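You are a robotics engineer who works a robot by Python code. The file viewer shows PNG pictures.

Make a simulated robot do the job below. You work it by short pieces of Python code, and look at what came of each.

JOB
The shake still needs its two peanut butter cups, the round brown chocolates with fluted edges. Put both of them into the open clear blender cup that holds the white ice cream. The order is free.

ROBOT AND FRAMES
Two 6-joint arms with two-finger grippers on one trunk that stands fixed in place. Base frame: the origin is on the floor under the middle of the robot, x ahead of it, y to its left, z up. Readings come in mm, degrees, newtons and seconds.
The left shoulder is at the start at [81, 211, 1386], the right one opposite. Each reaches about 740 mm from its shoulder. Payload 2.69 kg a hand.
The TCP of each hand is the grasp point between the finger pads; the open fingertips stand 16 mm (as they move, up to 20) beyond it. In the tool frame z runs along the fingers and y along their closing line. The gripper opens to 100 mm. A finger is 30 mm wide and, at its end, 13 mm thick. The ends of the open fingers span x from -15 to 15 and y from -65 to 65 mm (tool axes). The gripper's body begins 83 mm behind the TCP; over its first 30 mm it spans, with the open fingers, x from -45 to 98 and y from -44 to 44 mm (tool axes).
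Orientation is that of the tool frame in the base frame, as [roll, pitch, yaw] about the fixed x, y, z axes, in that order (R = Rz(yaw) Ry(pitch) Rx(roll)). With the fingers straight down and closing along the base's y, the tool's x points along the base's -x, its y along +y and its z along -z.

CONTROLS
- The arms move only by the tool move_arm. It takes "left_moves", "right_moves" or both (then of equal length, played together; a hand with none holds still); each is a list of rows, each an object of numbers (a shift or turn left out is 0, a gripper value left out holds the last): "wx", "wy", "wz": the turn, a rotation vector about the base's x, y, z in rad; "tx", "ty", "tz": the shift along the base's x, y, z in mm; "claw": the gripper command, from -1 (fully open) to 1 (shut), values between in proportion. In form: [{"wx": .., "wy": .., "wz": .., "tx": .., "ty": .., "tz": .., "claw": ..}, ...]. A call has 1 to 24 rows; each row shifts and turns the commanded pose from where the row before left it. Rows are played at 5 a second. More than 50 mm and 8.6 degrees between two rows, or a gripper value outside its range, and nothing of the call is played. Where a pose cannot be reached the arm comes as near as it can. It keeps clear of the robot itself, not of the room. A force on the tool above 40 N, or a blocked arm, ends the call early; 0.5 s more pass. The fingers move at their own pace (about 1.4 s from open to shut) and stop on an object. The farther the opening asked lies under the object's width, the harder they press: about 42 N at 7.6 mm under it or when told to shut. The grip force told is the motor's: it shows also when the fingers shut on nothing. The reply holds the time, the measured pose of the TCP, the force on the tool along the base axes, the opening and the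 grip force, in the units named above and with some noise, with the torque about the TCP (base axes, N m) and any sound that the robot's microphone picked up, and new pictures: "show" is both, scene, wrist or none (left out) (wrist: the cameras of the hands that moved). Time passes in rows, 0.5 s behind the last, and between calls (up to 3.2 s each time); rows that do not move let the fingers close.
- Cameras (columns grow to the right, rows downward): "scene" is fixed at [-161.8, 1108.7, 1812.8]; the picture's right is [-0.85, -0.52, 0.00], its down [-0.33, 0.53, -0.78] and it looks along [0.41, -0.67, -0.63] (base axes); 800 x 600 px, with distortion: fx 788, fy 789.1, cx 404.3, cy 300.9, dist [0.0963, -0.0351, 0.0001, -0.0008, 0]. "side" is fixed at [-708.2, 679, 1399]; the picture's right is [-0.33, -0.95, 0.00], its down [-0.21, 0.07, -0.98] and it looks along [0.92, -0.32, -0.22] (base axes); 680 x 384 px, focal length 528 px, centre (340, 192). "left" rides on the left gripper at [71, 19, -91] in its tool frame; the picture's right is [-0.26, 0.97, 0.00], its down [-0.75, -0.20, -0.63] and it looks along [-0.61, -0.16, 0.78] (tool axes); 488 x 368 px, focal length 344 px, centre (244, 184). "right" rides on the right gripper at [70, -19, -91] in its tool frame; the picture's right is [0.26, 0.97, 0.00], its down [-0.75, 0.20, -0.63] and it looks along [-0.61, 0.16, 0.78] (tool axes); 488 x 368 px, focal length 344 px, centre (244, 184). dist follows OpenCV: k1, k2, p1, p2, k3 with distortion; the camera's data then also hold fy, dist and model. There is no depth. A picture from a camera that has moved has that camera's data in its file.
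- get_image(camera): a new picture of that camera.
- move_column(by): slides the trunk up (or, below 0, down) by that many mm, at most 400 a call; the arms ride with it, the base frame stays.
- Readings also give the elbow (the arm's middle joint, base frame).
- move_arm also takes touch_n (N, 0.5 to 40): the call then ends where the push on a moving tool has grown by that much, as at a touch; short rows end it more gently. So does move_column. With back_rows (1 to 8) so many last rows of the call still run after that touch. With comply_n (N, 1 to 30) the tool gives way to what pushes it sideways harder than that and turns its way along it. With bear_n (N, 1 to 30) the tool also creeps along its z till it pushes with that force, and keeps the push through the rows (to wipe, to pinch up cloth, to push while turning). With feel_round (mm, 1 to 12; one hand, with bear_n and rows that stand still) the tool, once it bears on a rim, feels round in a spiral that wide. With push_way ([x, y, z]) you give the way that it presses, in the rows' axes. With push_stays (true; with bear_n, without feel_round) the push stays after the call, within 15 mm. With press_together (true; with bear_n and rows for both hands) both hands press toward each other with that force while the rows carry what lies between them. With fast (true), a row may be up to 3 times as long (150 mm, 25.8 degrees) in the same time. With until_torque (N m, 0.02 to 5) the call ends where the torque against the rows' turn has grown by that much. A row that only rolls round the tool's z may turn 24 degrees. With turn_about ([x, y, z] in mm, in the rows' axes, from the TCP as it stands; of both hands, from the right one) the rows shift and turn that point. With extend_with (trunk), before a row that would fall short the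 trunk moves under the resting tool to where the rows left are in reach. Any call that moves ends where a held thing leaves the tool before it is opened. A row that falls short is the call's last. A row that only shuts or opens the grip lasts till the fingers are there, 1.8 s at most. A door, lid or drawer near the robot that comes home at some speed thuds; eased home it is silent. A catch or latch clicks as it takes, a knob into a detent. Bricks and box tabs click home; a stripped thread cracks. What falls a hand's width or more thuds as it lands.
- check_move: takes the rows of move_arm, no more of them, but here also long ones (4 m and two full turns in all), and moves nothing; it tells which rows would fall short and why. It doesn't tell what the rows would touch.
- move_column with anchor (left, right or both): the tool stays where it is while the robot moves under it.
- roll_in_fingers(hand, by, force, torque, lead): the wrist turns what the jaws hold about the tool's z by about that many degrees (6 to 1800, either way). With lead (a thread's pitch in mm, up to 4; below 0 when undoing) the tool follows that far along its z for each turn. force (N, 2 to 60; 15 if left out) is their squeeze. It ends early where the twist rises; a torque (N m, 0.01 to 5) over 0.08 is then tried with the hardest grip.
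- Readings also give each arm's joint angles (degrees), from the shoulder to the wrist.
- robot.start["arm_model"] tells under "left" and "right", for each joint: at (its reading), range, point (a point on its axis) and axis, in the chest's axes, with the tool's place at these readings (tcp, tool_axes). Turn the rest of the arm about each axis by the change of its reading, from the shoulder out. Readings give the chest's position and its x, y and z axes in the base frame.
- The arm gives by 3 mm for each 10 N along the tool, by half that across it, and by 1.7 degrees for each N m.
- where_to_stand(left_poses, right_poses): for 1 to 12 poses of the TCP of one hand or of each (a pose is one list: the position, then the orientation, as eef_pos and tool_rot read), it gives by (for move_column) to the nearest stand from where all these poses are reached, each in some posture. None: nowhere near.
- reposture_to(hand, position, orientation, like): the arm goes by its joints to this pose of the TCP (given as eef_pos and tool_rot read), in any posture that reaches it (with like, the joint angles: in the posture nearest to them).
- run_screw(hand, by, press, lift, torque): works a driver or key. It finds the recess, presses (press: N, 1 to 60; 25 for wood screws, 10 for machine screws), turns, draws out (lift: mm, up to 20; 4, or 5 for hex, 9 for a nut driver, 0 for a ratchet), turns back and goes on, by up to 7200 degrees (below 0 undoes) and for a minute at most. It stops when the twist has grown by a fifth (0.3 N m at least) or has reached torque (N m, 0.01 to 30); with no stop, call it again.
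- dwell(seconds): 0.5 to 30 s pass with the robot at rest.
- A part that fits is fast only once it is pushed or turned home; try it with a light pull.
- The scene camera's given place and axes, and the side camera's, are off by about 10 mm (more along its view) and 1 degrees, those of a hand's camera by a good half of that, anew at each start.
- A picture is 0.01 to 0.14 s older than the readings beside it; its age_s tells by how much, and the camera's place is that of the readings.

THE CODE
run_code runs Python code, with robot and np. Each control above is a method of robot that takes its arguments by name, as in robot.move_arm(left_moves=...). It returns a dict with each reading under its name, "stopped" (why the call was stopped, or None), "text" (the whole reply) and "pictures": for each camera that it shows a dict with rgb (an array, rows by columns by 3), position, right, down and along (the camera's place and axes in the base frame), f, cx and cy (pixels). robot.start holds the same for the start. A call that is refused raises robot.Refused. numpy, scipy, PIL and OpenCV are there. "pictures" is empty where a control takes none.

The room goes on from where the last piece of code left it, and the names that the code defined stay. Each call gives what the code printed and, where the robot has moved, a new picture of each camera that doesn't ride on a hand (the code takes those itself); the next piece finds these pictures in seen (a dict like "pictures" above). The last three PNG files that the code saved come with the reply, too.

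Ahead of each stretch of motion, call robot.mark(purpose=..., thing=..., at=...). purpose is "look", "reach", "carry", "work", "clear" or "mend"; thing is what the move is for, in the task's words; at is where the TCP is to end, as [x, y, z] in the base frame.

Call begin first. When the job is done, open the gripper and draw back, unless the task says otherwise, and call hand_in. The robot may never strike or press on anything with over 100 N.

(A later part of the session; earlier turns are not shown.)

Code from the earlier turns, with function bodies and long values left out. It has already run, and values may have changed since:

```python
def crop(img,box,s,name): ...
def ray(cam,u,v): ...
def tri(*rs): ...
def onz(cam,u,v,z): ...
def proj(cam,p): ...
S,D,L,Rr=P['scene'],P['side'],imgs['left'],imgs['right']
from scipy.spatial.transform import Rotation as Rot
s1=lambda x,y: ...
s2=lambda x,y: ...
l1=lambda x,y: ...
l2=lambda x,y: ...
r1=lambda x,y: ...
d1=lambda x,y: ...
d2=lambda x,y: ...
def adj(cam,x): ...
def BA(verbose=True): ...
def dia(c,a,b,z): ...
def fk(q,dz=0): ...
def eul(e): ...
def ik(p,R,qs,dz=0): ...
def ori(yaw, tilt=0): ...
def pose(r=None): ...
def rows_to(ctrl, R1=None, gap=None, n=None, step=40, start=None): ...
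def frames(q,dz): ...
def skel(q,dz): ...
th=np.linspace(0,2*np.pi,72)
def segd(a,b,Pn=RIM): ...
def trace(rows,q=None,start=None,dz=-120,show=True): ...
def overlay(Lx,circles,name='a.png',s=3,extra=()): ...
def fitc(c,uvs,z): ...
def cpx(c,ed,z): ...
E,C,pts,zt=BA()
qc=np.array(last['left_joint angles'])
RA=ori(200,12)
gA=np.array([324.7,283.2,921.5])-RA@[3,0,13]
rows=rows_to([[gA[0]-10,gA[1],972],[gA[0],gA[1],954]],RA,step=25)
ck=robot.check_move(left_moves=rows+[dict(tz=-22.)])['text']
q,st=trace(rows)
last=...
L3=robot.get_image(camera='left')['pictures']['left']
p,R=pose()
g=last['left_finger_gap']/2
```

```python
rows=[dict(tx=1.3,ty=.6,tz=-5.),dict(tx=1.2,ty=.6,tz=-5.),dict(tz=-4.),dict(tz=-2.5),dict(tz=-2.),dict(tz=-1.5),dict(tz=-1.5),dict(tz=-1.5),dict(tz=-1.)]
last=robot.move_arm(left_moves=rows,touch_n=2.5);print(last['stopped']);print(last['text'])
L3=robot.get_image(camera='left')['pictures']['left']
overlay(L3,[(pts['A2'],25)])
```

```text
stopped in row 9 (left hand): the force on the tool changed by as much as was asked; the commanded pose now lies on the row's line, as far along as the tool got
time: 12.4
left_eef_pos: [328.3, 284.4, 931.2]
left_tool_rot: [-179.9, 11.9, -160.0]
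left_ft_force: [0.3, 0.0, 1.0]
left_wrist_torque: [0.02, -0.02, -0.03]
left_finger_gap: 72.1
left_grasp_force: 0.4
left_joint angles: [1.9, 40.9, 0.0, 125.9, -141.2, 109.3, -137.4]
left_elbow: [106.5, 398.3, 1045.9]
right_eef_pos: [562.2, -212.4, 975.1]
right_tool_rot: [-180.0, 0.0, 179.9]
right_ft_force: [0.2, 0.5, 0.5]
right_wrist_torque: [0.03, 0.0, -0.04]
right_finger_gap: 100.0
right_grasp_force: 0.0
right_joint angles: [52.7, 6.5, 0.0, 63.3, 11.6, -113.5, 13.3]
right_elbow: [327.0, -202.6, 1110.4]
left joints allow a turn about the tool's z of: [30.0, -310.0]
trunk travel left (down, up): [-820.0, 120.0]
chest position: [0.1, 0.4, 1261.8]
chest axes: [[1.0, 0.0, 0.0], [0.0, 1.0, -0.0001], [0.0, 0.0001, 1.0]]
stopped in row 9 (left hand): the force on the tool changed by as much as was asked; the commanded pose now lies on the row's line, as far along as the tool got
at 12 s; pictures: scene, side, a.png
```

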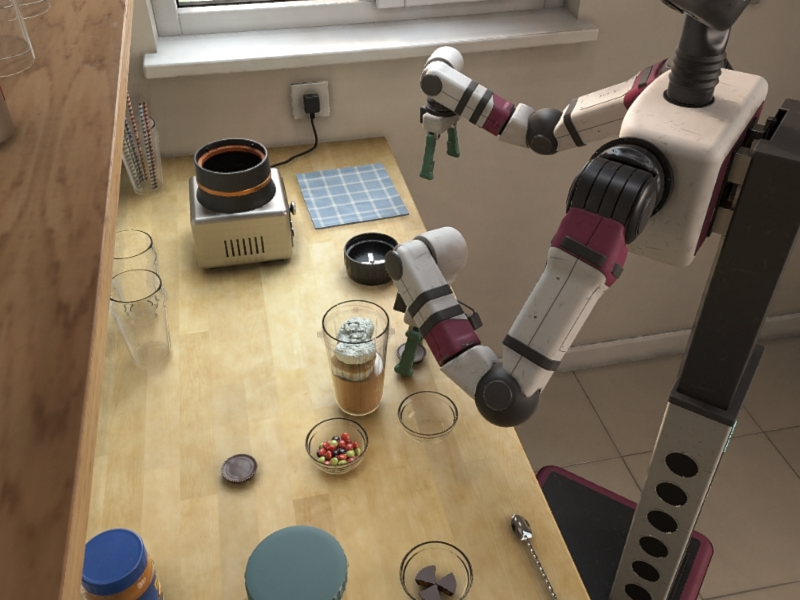

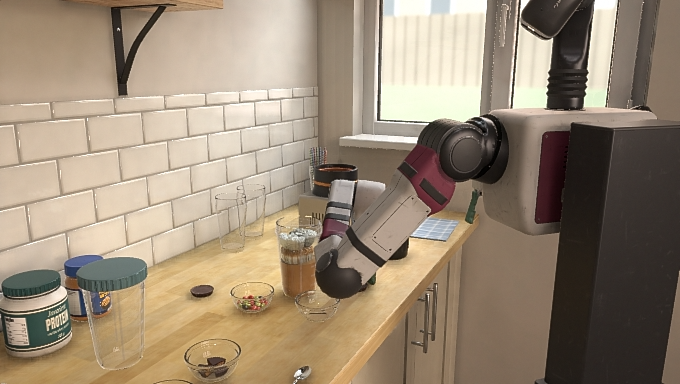

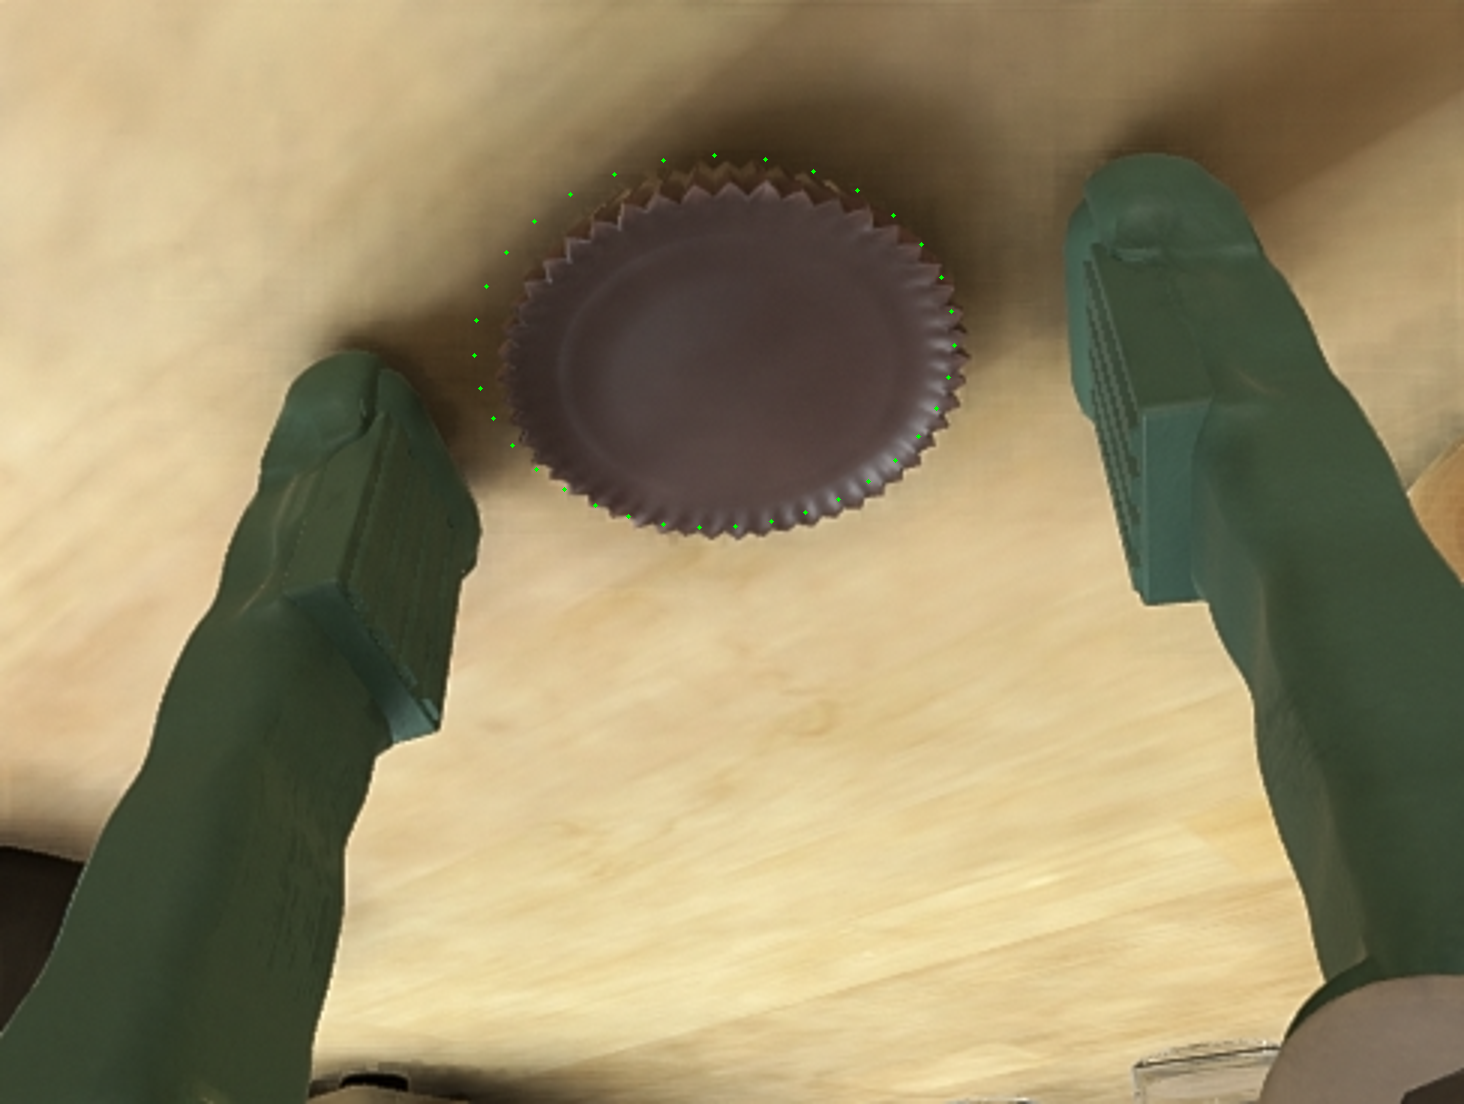

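```python
last=robot.move_arm(left_moves=[dict(tz=2.,tx=-1.,claw=-0.3),dict(claw=1-45.5/50)]);print(last['text'])
L4=robot.get_image(camera='left')['pictures']['left']
overlay(L4,[])
crop(S['rgb'],(310,290,400,390),10,'b.png')
crop(D['rgb'],(268,208,330,270),14,'c.png')
```

```text
time: 13.5
left_eef_pos: [327.7, 283.6, 933.5]
left_tool_rot: [-179.9, 11.9, -160.0]
left_ft_force: [-0.2, -0.2, -0.2]
left_wrist_torque: [-0.03, 0.02, -0.01]
left_finger_gap: 49.9
left_grasp_force: 16.8
left_joint angles: [2.0, 41.2, 0.0, 126.4, -140.7, 109.8, -136.8]
left_elbow: [107.3, 400.6, 1046.1]
right_eef_pos: [562.3, -212.4, 975.1]
right_tool_rot: [-180.0, 0.0, 179.9]
right_ft_force: [0.3, 0.5, 0.8]
right_wrist_torque: [0.0, 0.01, -0.01]
right_finger_gap: 100.0
right_grasp_force: 0.1
right_joint angles: [52.7, 6.5, 0.0, 63.3, 11.6, -113.5, 13.3]
right_elbow: [327.0, -202.6, 1110.4]
left joints allow a turn about the tool's z of: [30.0, -300.0]
trunk travel left (down, up): [-820.0, 120.0]
chest position: [0.2, 0.4, 1261.8]
chest axes: [[1.0, 0.0, -0.0001], [0.0, 1.0, -0.0001], [0.0001, 0.0001, 1.0]]
at 14 s; pictures: scene, side, a.png, b.png, c.png
```

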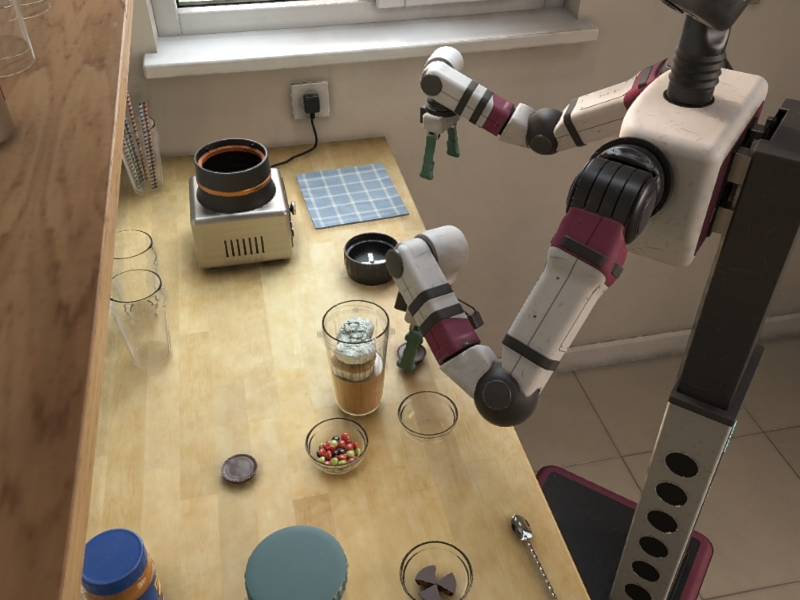

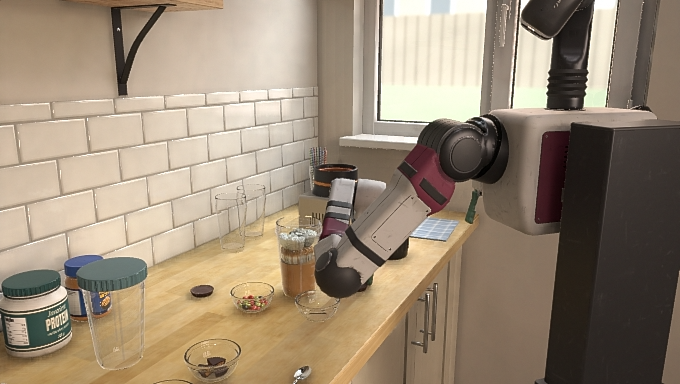

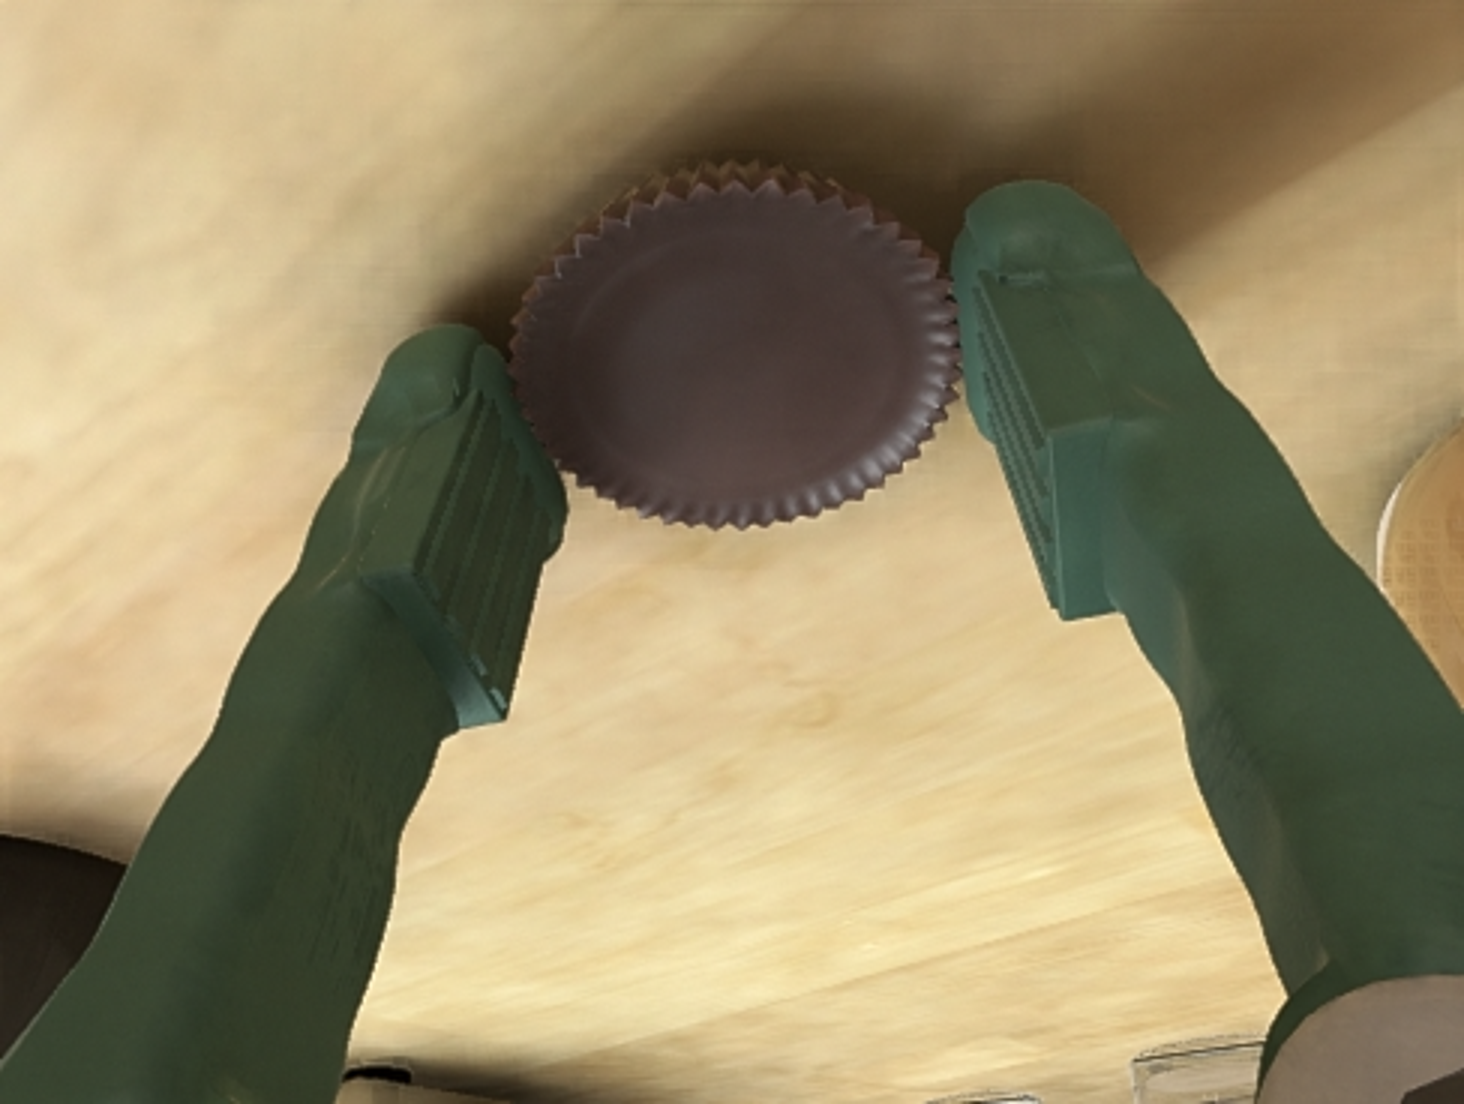

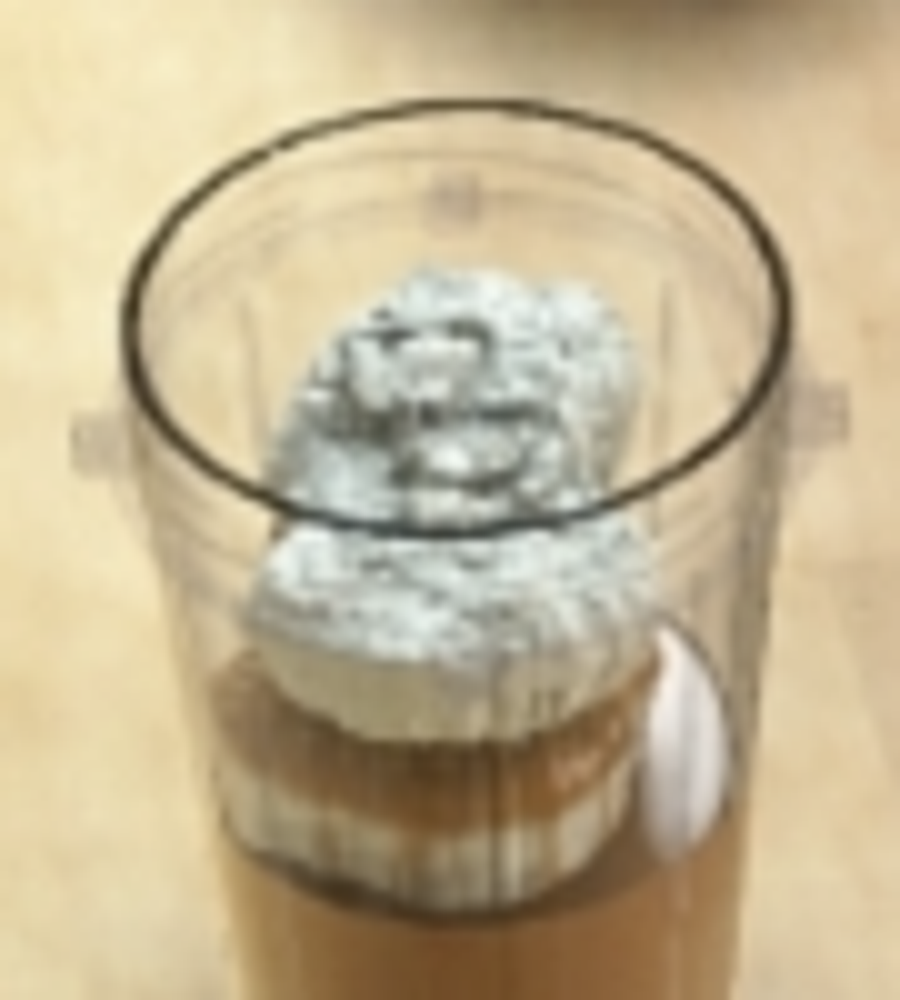

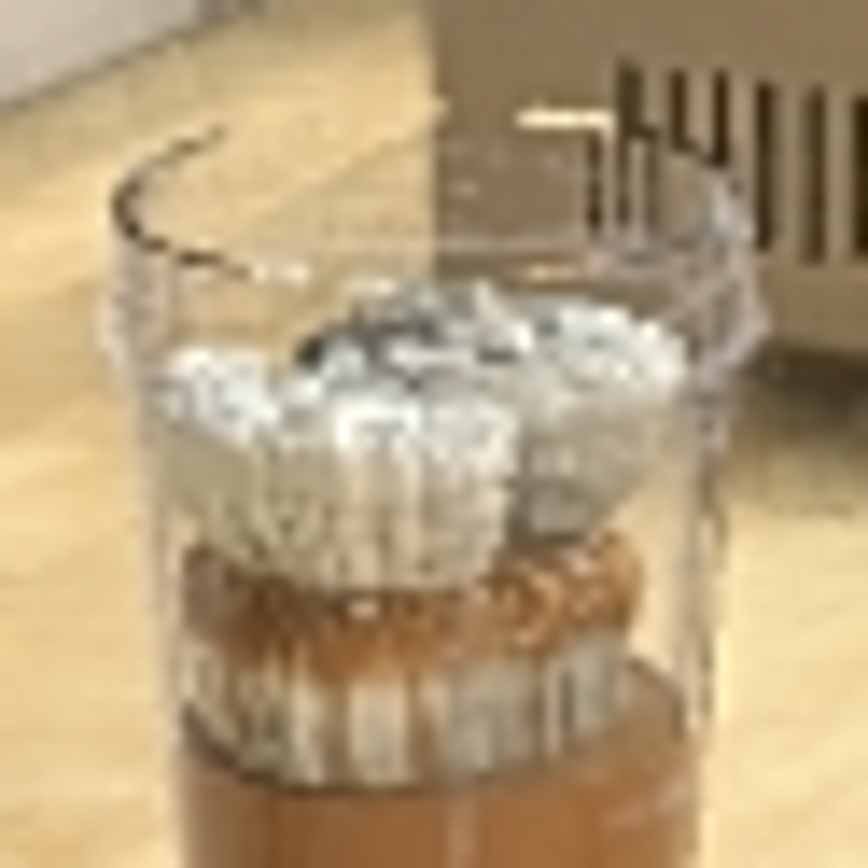

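```python
RA2=ori(196,12)
rows=rows_to([[322,283,1040],[285,290,1150],[332,370,1140],[334,420,1118]],RA2,step=36)
ck=robot.check_move(left_moves=rows)['text'];print(ck)
q,st=trace(rows)
print([ (round(float(np.hypot(*(p[:2]-[342,413])))),round(p[2]-22.5-1073)) for p in rows_to.path])
```

```text
left hand would fall short: row 8, 9, 10, 11 (row 8: the arm can't take that pose from this posture; short by 15.0 mm and 0.0 degrees; the last pose is in reach with the trunk moved by 100.0 mm; with extend_with the robot looks for a place from which the rows are in reach)
[327. 284. 949.] [   4.   43.    0.  128. -138.  112. -134.] 0.0 elbow [ 116.  409. 1056.] fa [ 311.  321. 1158.] [179.0, 163.0, 75.0, 99.0, 102.0]
[324. 284. 971.] [   7.   47.    0.  130. -132.  114. -130.] 0.0 elbow [ 129.  420. 1071.] fa [ 312.  319. 1181.] [165.0, 147.0, 82.0, 119.0, 109.0]
[321. 285. 999.] [  10.   52.    0.  132. -125.  115. -125.] 2.0 elbow [ 141.  437. 1094.] fa [ 313.  320. 1208.] [155.0, 136.0, 94.0, 144.0, 121.0]
[ 317.  288. 1029.] [  14.   58.    0.  133. -116.  115. -120.] 2.8 elbow [ 153.  453. 1125.] fa [ 313.  320. 1240.] [154.0, 135.0, 113.0, 174.0, 140.0]
[ 313.  295. 1062.] [  19.   65.    0.  134. -107.  115. -116.] 0.0 elbow [ 164.  466. 1159.] fa [ 313.  321. 1273.] [162.0, 148.0, 137.0, 205.0, 164.0]
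[ 311.  308. 1093.] [  20.   75.    0.  132.  -98.  109. -115.] 0.0 elbow [ 155.  485. 1210.] fa [ 312.  334. 1304.] [204.0, 196.0, 185.0, 234.0, 185.0]
[ 314.  330. 1118.] [  16.   91.    0.  127.  -90.   94. -121.] 0.0 elbow [ 123.  497. 1280.] fa [ 310.  360. 1328.] [273.0, 277.0, 243.0, 254.0, 201.0]
[ 320.  358. 1129.] [   4.  108.    0.  121.  -82.   77. -131.] 5.9 elbow [  98.  486. 1353.] fa [ 314.  389. 1338.] [320.0, 347.0, 265.0, 259.0, 205.0]
[ 328.  384. 1129.] [   2.  108.    0.  114.  -81.   76. -138.] 13.0 elbow [  98.  486. 1353.] fa [ 324.  416. 1336.] [320.0, 347.0, 265.0, 255.0, 201.0]
[ 332.  405. 1124.] [  -2.  108.    0.  109.  -80.   75. -144.] 17.0 elbow [  97.  486. 1352.] fa [ 328.  438. 1330.] [320.0, 347.0, 257.0, 249.0, 196.0]
[ 334.  420. 1118.] [  -4.  108.    0.  106.  -80.   73. -148.] 19.5 elbow [  96.  486. 1351.] fa [ 330.  454. 1323.] [321.0, 347.0, 250.0, 244.0, 191.0]
[(130, -162), (130, -146), (130, -124), (129, -97), (127, -66), (121, -34), (109, -3), (88, 22), (59, 33), (32, 33), (12, 28), (11, 22)]
at 14 s; pictures: scene, side
```

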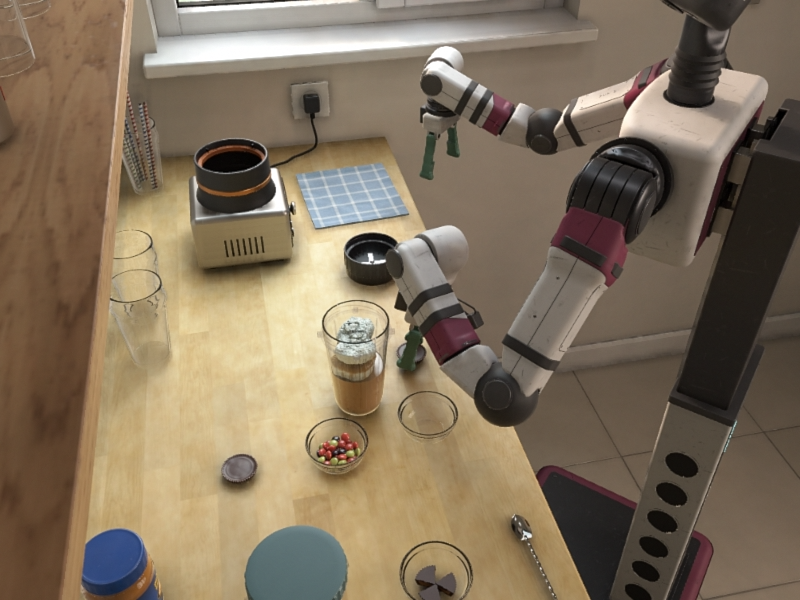

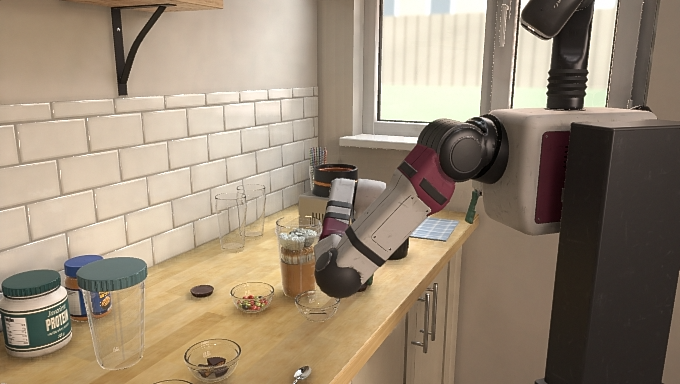

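```python
def set_ori(rows,Rs,R0=None):
    R0=pose()[1] if R0 is None else R0
    for r,R1 in zip(rows,Rs):
        w=Rot.from_matrix(R1@R0.T).as_rotvec();r['wx'],r['wy'],r['wz']=map(float,w);R0=R1
    return rows
rows=rows_to([[320,283,1040],[280,292,1145],[332,370,1135],[334,421,1114]],None,n=13)
yaws=[199,197.5,196.5,196.5,198,202,208,215,222,229,235,239,241]
rows=set_ori(rows,[ori(y,12) for y in yaws])
ck=robot.check_move(left_moves=rows)['text'];print(ck)
q,st=trace(rows)
print([ (round(float(np.hypot(*(p[:2]-[342,413])))),round(p[2]-22.5-1073)) for p in rows_to.path])
```

```text
every row is in reach
[327. 284. 946.] [   3.   43.    0.  128. -138.  111. -135.] 0.0 elbow [ 114.  408. 1054.] fa [ 310.  321. 1155.] [181.0, 166.0, 74.0, 96.0, 101.0]
[325. 284. 964.] [   5.   46.    0.  129. -134.  113. -133.] 0.0 elbow [ 123.  418. 1066.] fa [ 311.  321. 1173.] [171.0, 154.0, 81.0, 111.0, 106.0]
[322. 285. 985.] [   8.   50.    0.  131. -128.  114. -130.] 0.0 elbow [ 134.  430. 1083.] fa [ 311.  320. 1195.] [161.0, 142.0, 89.0, 131.0, 115.0]
[ 318.  286. 1009.] [  11.   54.    0.  133. -121.  115. -125.] 0.5 elbow [ 145.  443. 1104.] fa [ 312.  319. 1219.] [154.0, 135.0, 101.0, 155.0, 128.0]
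[ 314.  290. 1035.] [  15.   60.    0.  134. -114.  115. -119.] 1.4 elbow [ 155.  457. 1132.] fa [ 311.  320. 1246.] [155.0, 138.0, 118.0, 180.0, 145.0]
[ 311.  297. 1063.] [  19.   65.    0.  134. -107.  115. -111.] 1.3 elbow [ 163.  468. 1162.] fa [ 311.  321. 1274.] [165.0, 151.0, 141.0, 207.0, 165.0]
[ 309.  308. 1089.] [  22.   71.    0.  133. -101.  115. -104.] 0.0 elbow [ 166.  478. 1193.] fa [ 312.  326. 1301.] [184.0, 175.0, 168.0, 231.0, 184.0]
[ 311.  326. 1110.] [  22.   79.    0.  130.  -96.  111. -100.] 0.0 elbow [ 154.  488. 1230.] fa [ 315.  341. 1322.] [220.0, 215.0, 205.0, 249.0, 197.0]
[ 316.  349. 1122.] [ 20.  87.   0. 125. -93. 105. -99.] 0.0 elbow [ 135.  495. 1264.] fa [ 319.  364. 1335.] [256.0, 257.0, 236.0, 257.0, 202.0]
[ 323.  372. 1125.] [ 16.  92.   0. 120. -92. 100. -98.] 0.0 elbow [ 122.  496. 1285.] fa [ 325.  387. 1338.] [277.0, 283.0, 250.0, 256.0, 201.0]
[ 329.  393. 1123.] [ 13.  95.   0. 115. -92.  97. -97.] 0.0 elbow [ 115.  497. 1294.] fa [ 330.  407. 1335.] [285.0, 294.0, 253.0, 251.0, 196.0]
[ 333.  409. 1118.] [ 10.  97.   0. 112. -92.  95. -97.] 0.0 elbow [ 109.  496. 1301.] fa [ 333.  424. 1331.] [292.0, 302.0, 252.0, 246.0, 192.0]
[ 334.  421. 1114.] [  7.  99.   0. 110. -92.  91. -98.] 0.0 elbow [ 104.  496. 1309.] fa [ 333.  436. 1326.] [298.0, 311.0, 251.0, 241.0, 188.0]
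[(130, -162), (130, -149), (130, -132), (130, -110), (129, -86), (126, -60), (120, -33), (110, -7), (93, 15), (69, 27), (45, 30), (24, 27), (10, 23), (11, 18)]
at 14 s; pictures: scene, side
```

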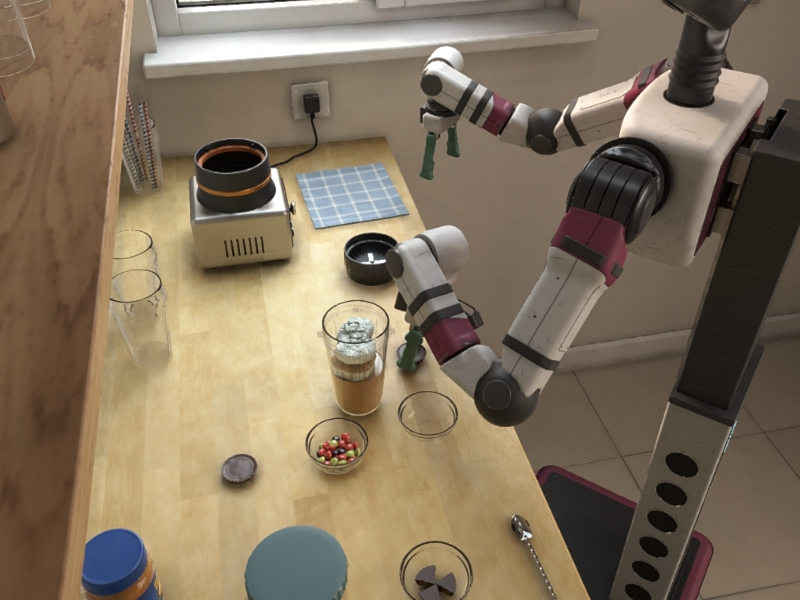

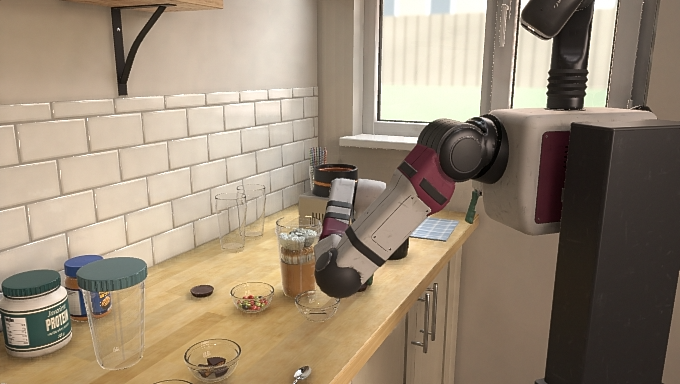

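```python
yaws=[199,197.5,196.5,196.5,198,202,208.5,216.5,224.5,232.5,240,246,250]
rows=set_ori(rows,[ori(y,12) for y in yaws])
ck=robot.check_move(left_moves=rows)['text'];print(ck)
q,st=trace(rows,show=False);print(q)
if 'every row' in ck:
    robot.mark(purpose='carry',thing='first peanut butter cup into the blender cup',at=[335,422,1096])
    last=robot.move_arm(left_moves=rows);print(last['text'])
L5=robot.get_image(camera='left')['pictures']['left']
overlay(L5,[([342,413,1073.5],48)])
crop(robot.get_image(camera='scene')['pictures']['scene']['rgb'],(290,250,430,390),7,'b.png')
crop(robot.get_image(camera='side')['pictures']['side']['rgb'],(250,170,350,270),9,'c.png')
```

```text
every row is in reach
[ 11.62847648  92.97591187   0.         109.03545785 -95.3730046   99.7804981  -89.27701194]
time: 16.6
left_eef_pos: [333.4, 421.1, 1112.4]
left_tool_rot: [-179.8, 12.1, -109.9]
left_ft_force: [-0.5, 0.1, -1.4]
left_wrist_torque: [0.04, -0.05, -0.01]
left_finger_gap: 49.9
left_grasp_force: 16.1
left_joint angles: [10.9, 93.7, 0.0, 109.5, -95.0, 98.7, -88.8]
left_elbow: [112.6, 502.0, 1288.0]
right_eef_pos: [562.4, -212.2, 975.1]
right_tool_rot: [-180.0, 0.0, 179.8]
right_ft_force: [0.5, -1.0, 0.0]
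right_wrist_torque: [0.01, -0.04, 0.01]
right_finger_gap: 100.0
right_grasp_force: 0.1
right_joint angles: [52.7, 6.5, 0.0, 63.3, 11.6, -113.5, 13.3]
right_elbow: [327.0, -202.6, 1110.4]
left joints allow a turn about the tool's z of: [80.0, -260.0]
trunk travel left (down, up): [-820.0, 120.0]
chest position: [0.4, 0.8, 1261.8]
chest axes: [[1.0, 0.0, -0.0003], [0.0, 1.0, -0.0004], [0.0003, 0.0004, 1.0]]
at 17 s; pictures: scene, side, a.png, b.png, c.png
```

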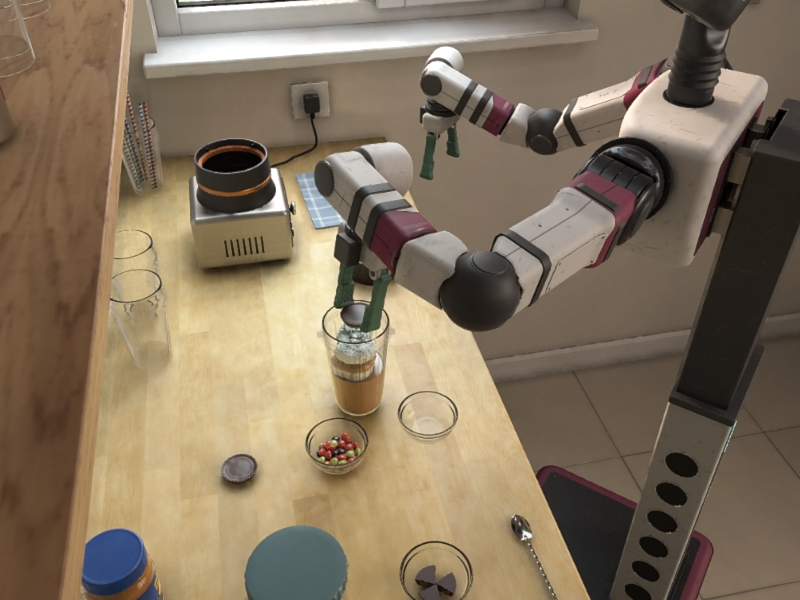

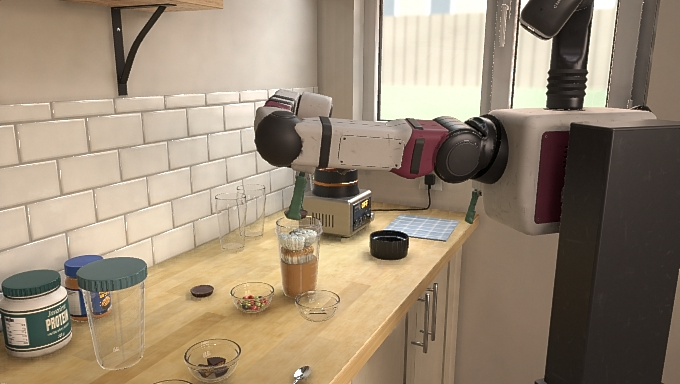

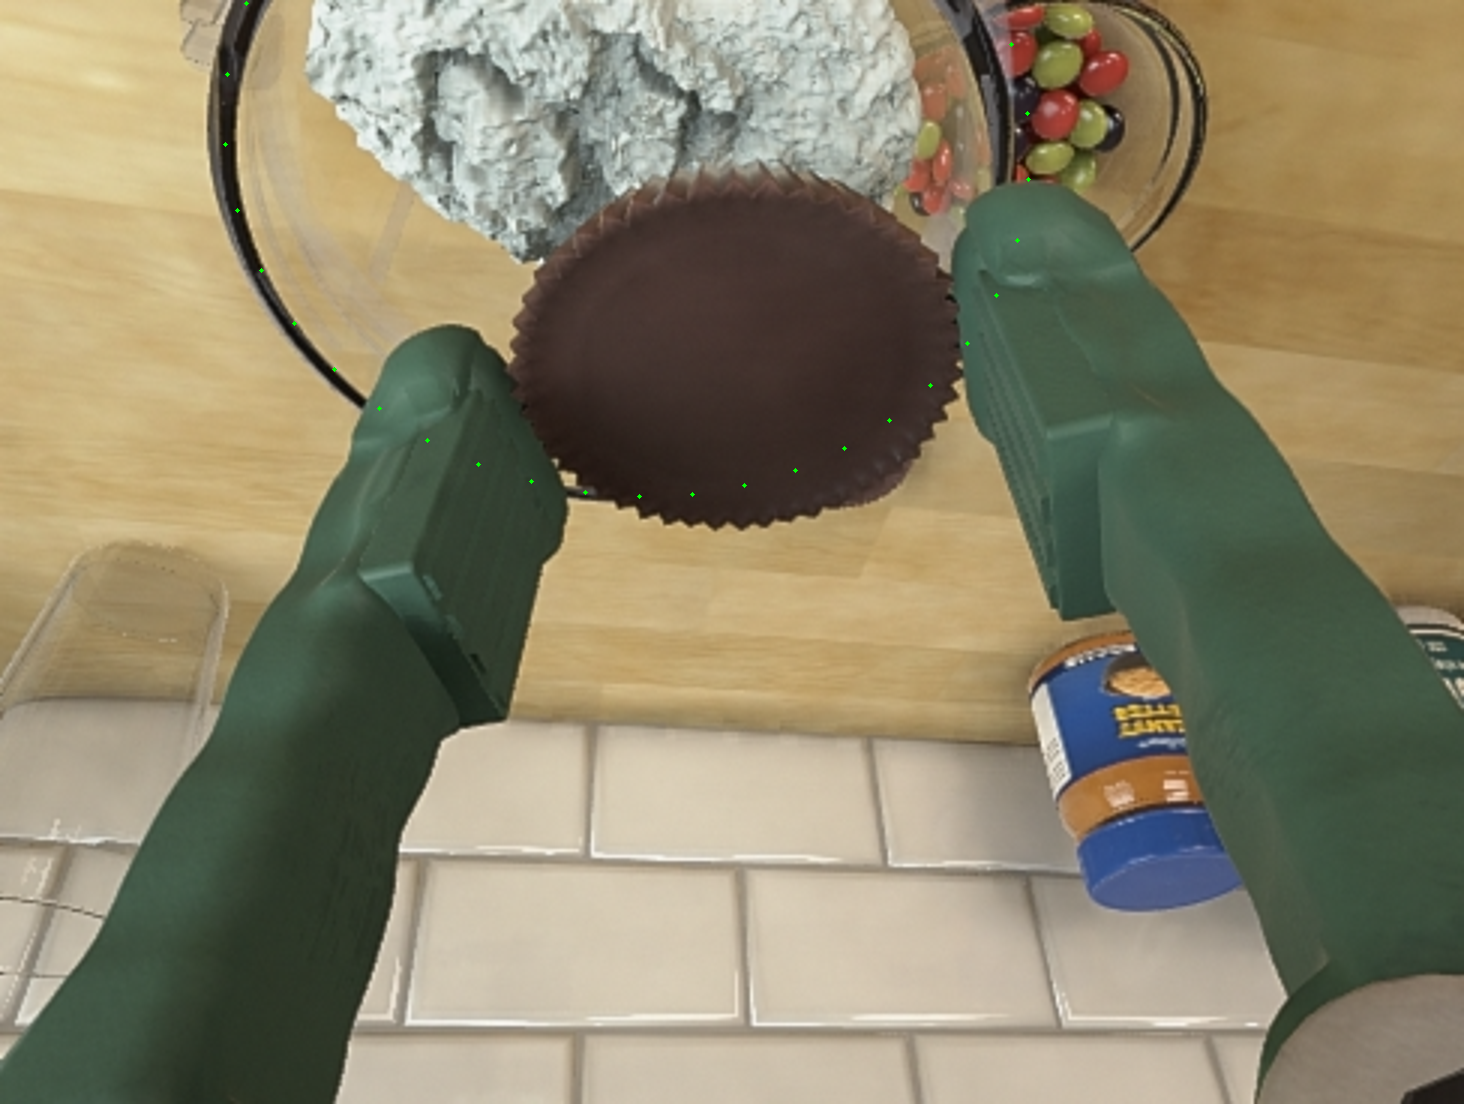

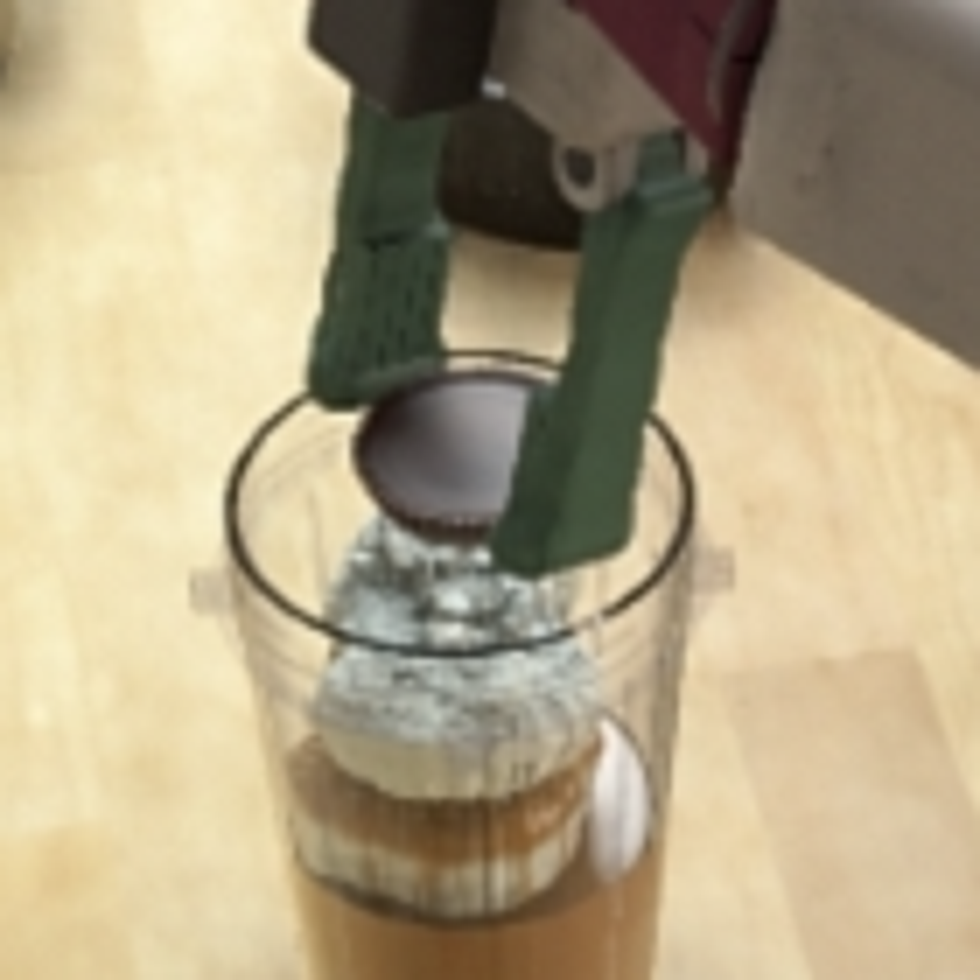

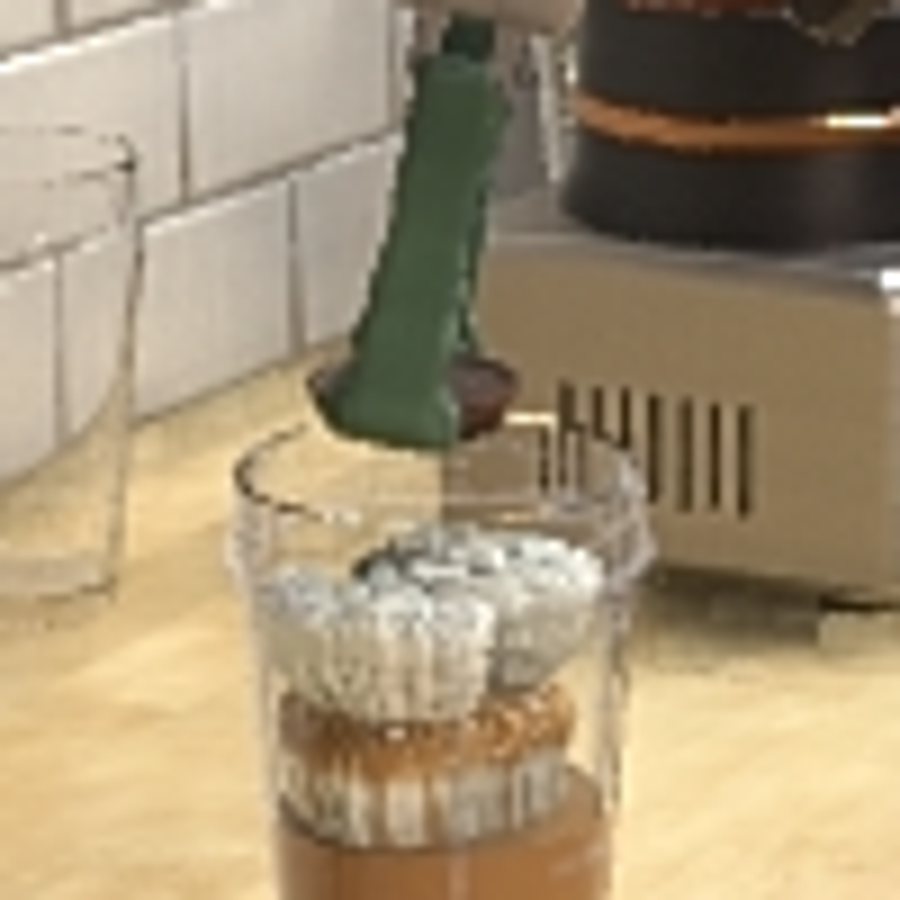

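```python
last=robot.move_arm(left_moves=[dict(tx=1.,ty=.3,tz=-5.),dict(tx=1.,ty=.3,tz=-5.),dict(tz=-4.),dict(tz=-2.)],touch_n=2.5)
print(last['stopped'],last['left_eef_pos'],last['left_ft_force'],last['left_finger_gap'],last['left_joint angles'])
p=np.array(last['left_eef_pos'])
if last['stopped'] is None and np.hypot(p[0]-343.3,p[1]-412.3)<16:
    robot.mark(purpose='clear',thing='first peanut butter cup',at=p.round(0).tolist())
    last=robot.move_arm(left_moves=[dict(claw=1-72/50)]);print(last['text'])
L6=robot.get_image(camera='left')['pictures']['left']
overlay(L6,[(np.r_[pts['B'][:2],921.5],25)])
crop(robot.get_image(camera='scene')['pictures']['scene']['rgb'],(290,250,430,390),7,'b.png')
crop(robot.get_image(camera='side')['pictures']['side']['rgb'],(250,170,350,270),9,'c.png')
```

```text
None [335.7, 421.6, 1095.8] [0.0, 1.1, 0.6] 49.9 [10.2, 90.4, 0.0, 109.5, -98.2, 99.2, -89.1]
time: 18.7
left_eef_pos: [335.8, 421.8, 1095.6]
left_tool_rot: [-179.9, 11.9, -110.0]
left_ft_force: [-0.3, -0.2, -0.3]
left_mean force: [0.33, 0.04, 0.16]
left_wrist_torque: [0.01, -0.01, 0.0]
left_finger_gap: 71.5
left_grasp_force: 0.0
left_joint angles: [10.2, 90.4, 0.0, 109.4, -98.2, 99.2, -89.2]
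left_elbow: [112.9, 497.4, 1272.3]
right_eef_pos: [562.2, -212.3, 975.2]
right_tool_rot: [-180.0, 0.0, 179.9]
right_ft_force: [0.3, 0.1, 0.4]
right_mean force: [0.04, 0.03, 0.02]
right_wrist_torque: [-0.01, 0.01, -0.01]
right_finger_gap: 100.0
right_grasp_force: 0.1
right_joint angles: [52.7, 6.5, 0.0, 63.3, 11.6, -113.5, 13.3]
right_elbow: [327.0, -202.6, 1110.4]
left joints allow a turn about the tool's z of: [80.0, -260.0]
trunk travel left (down, up): [-820.0, 120.0]
chest position: [0.2, 0.6, 1261.8]
chest axes: [[1.0, 0.0, 0.0], [0.0, 1.0, -0.0002], [0.0, 0.0002, 1.0]]
at 19 s; pictures: scene, side, a.png, b.png, c.png
```

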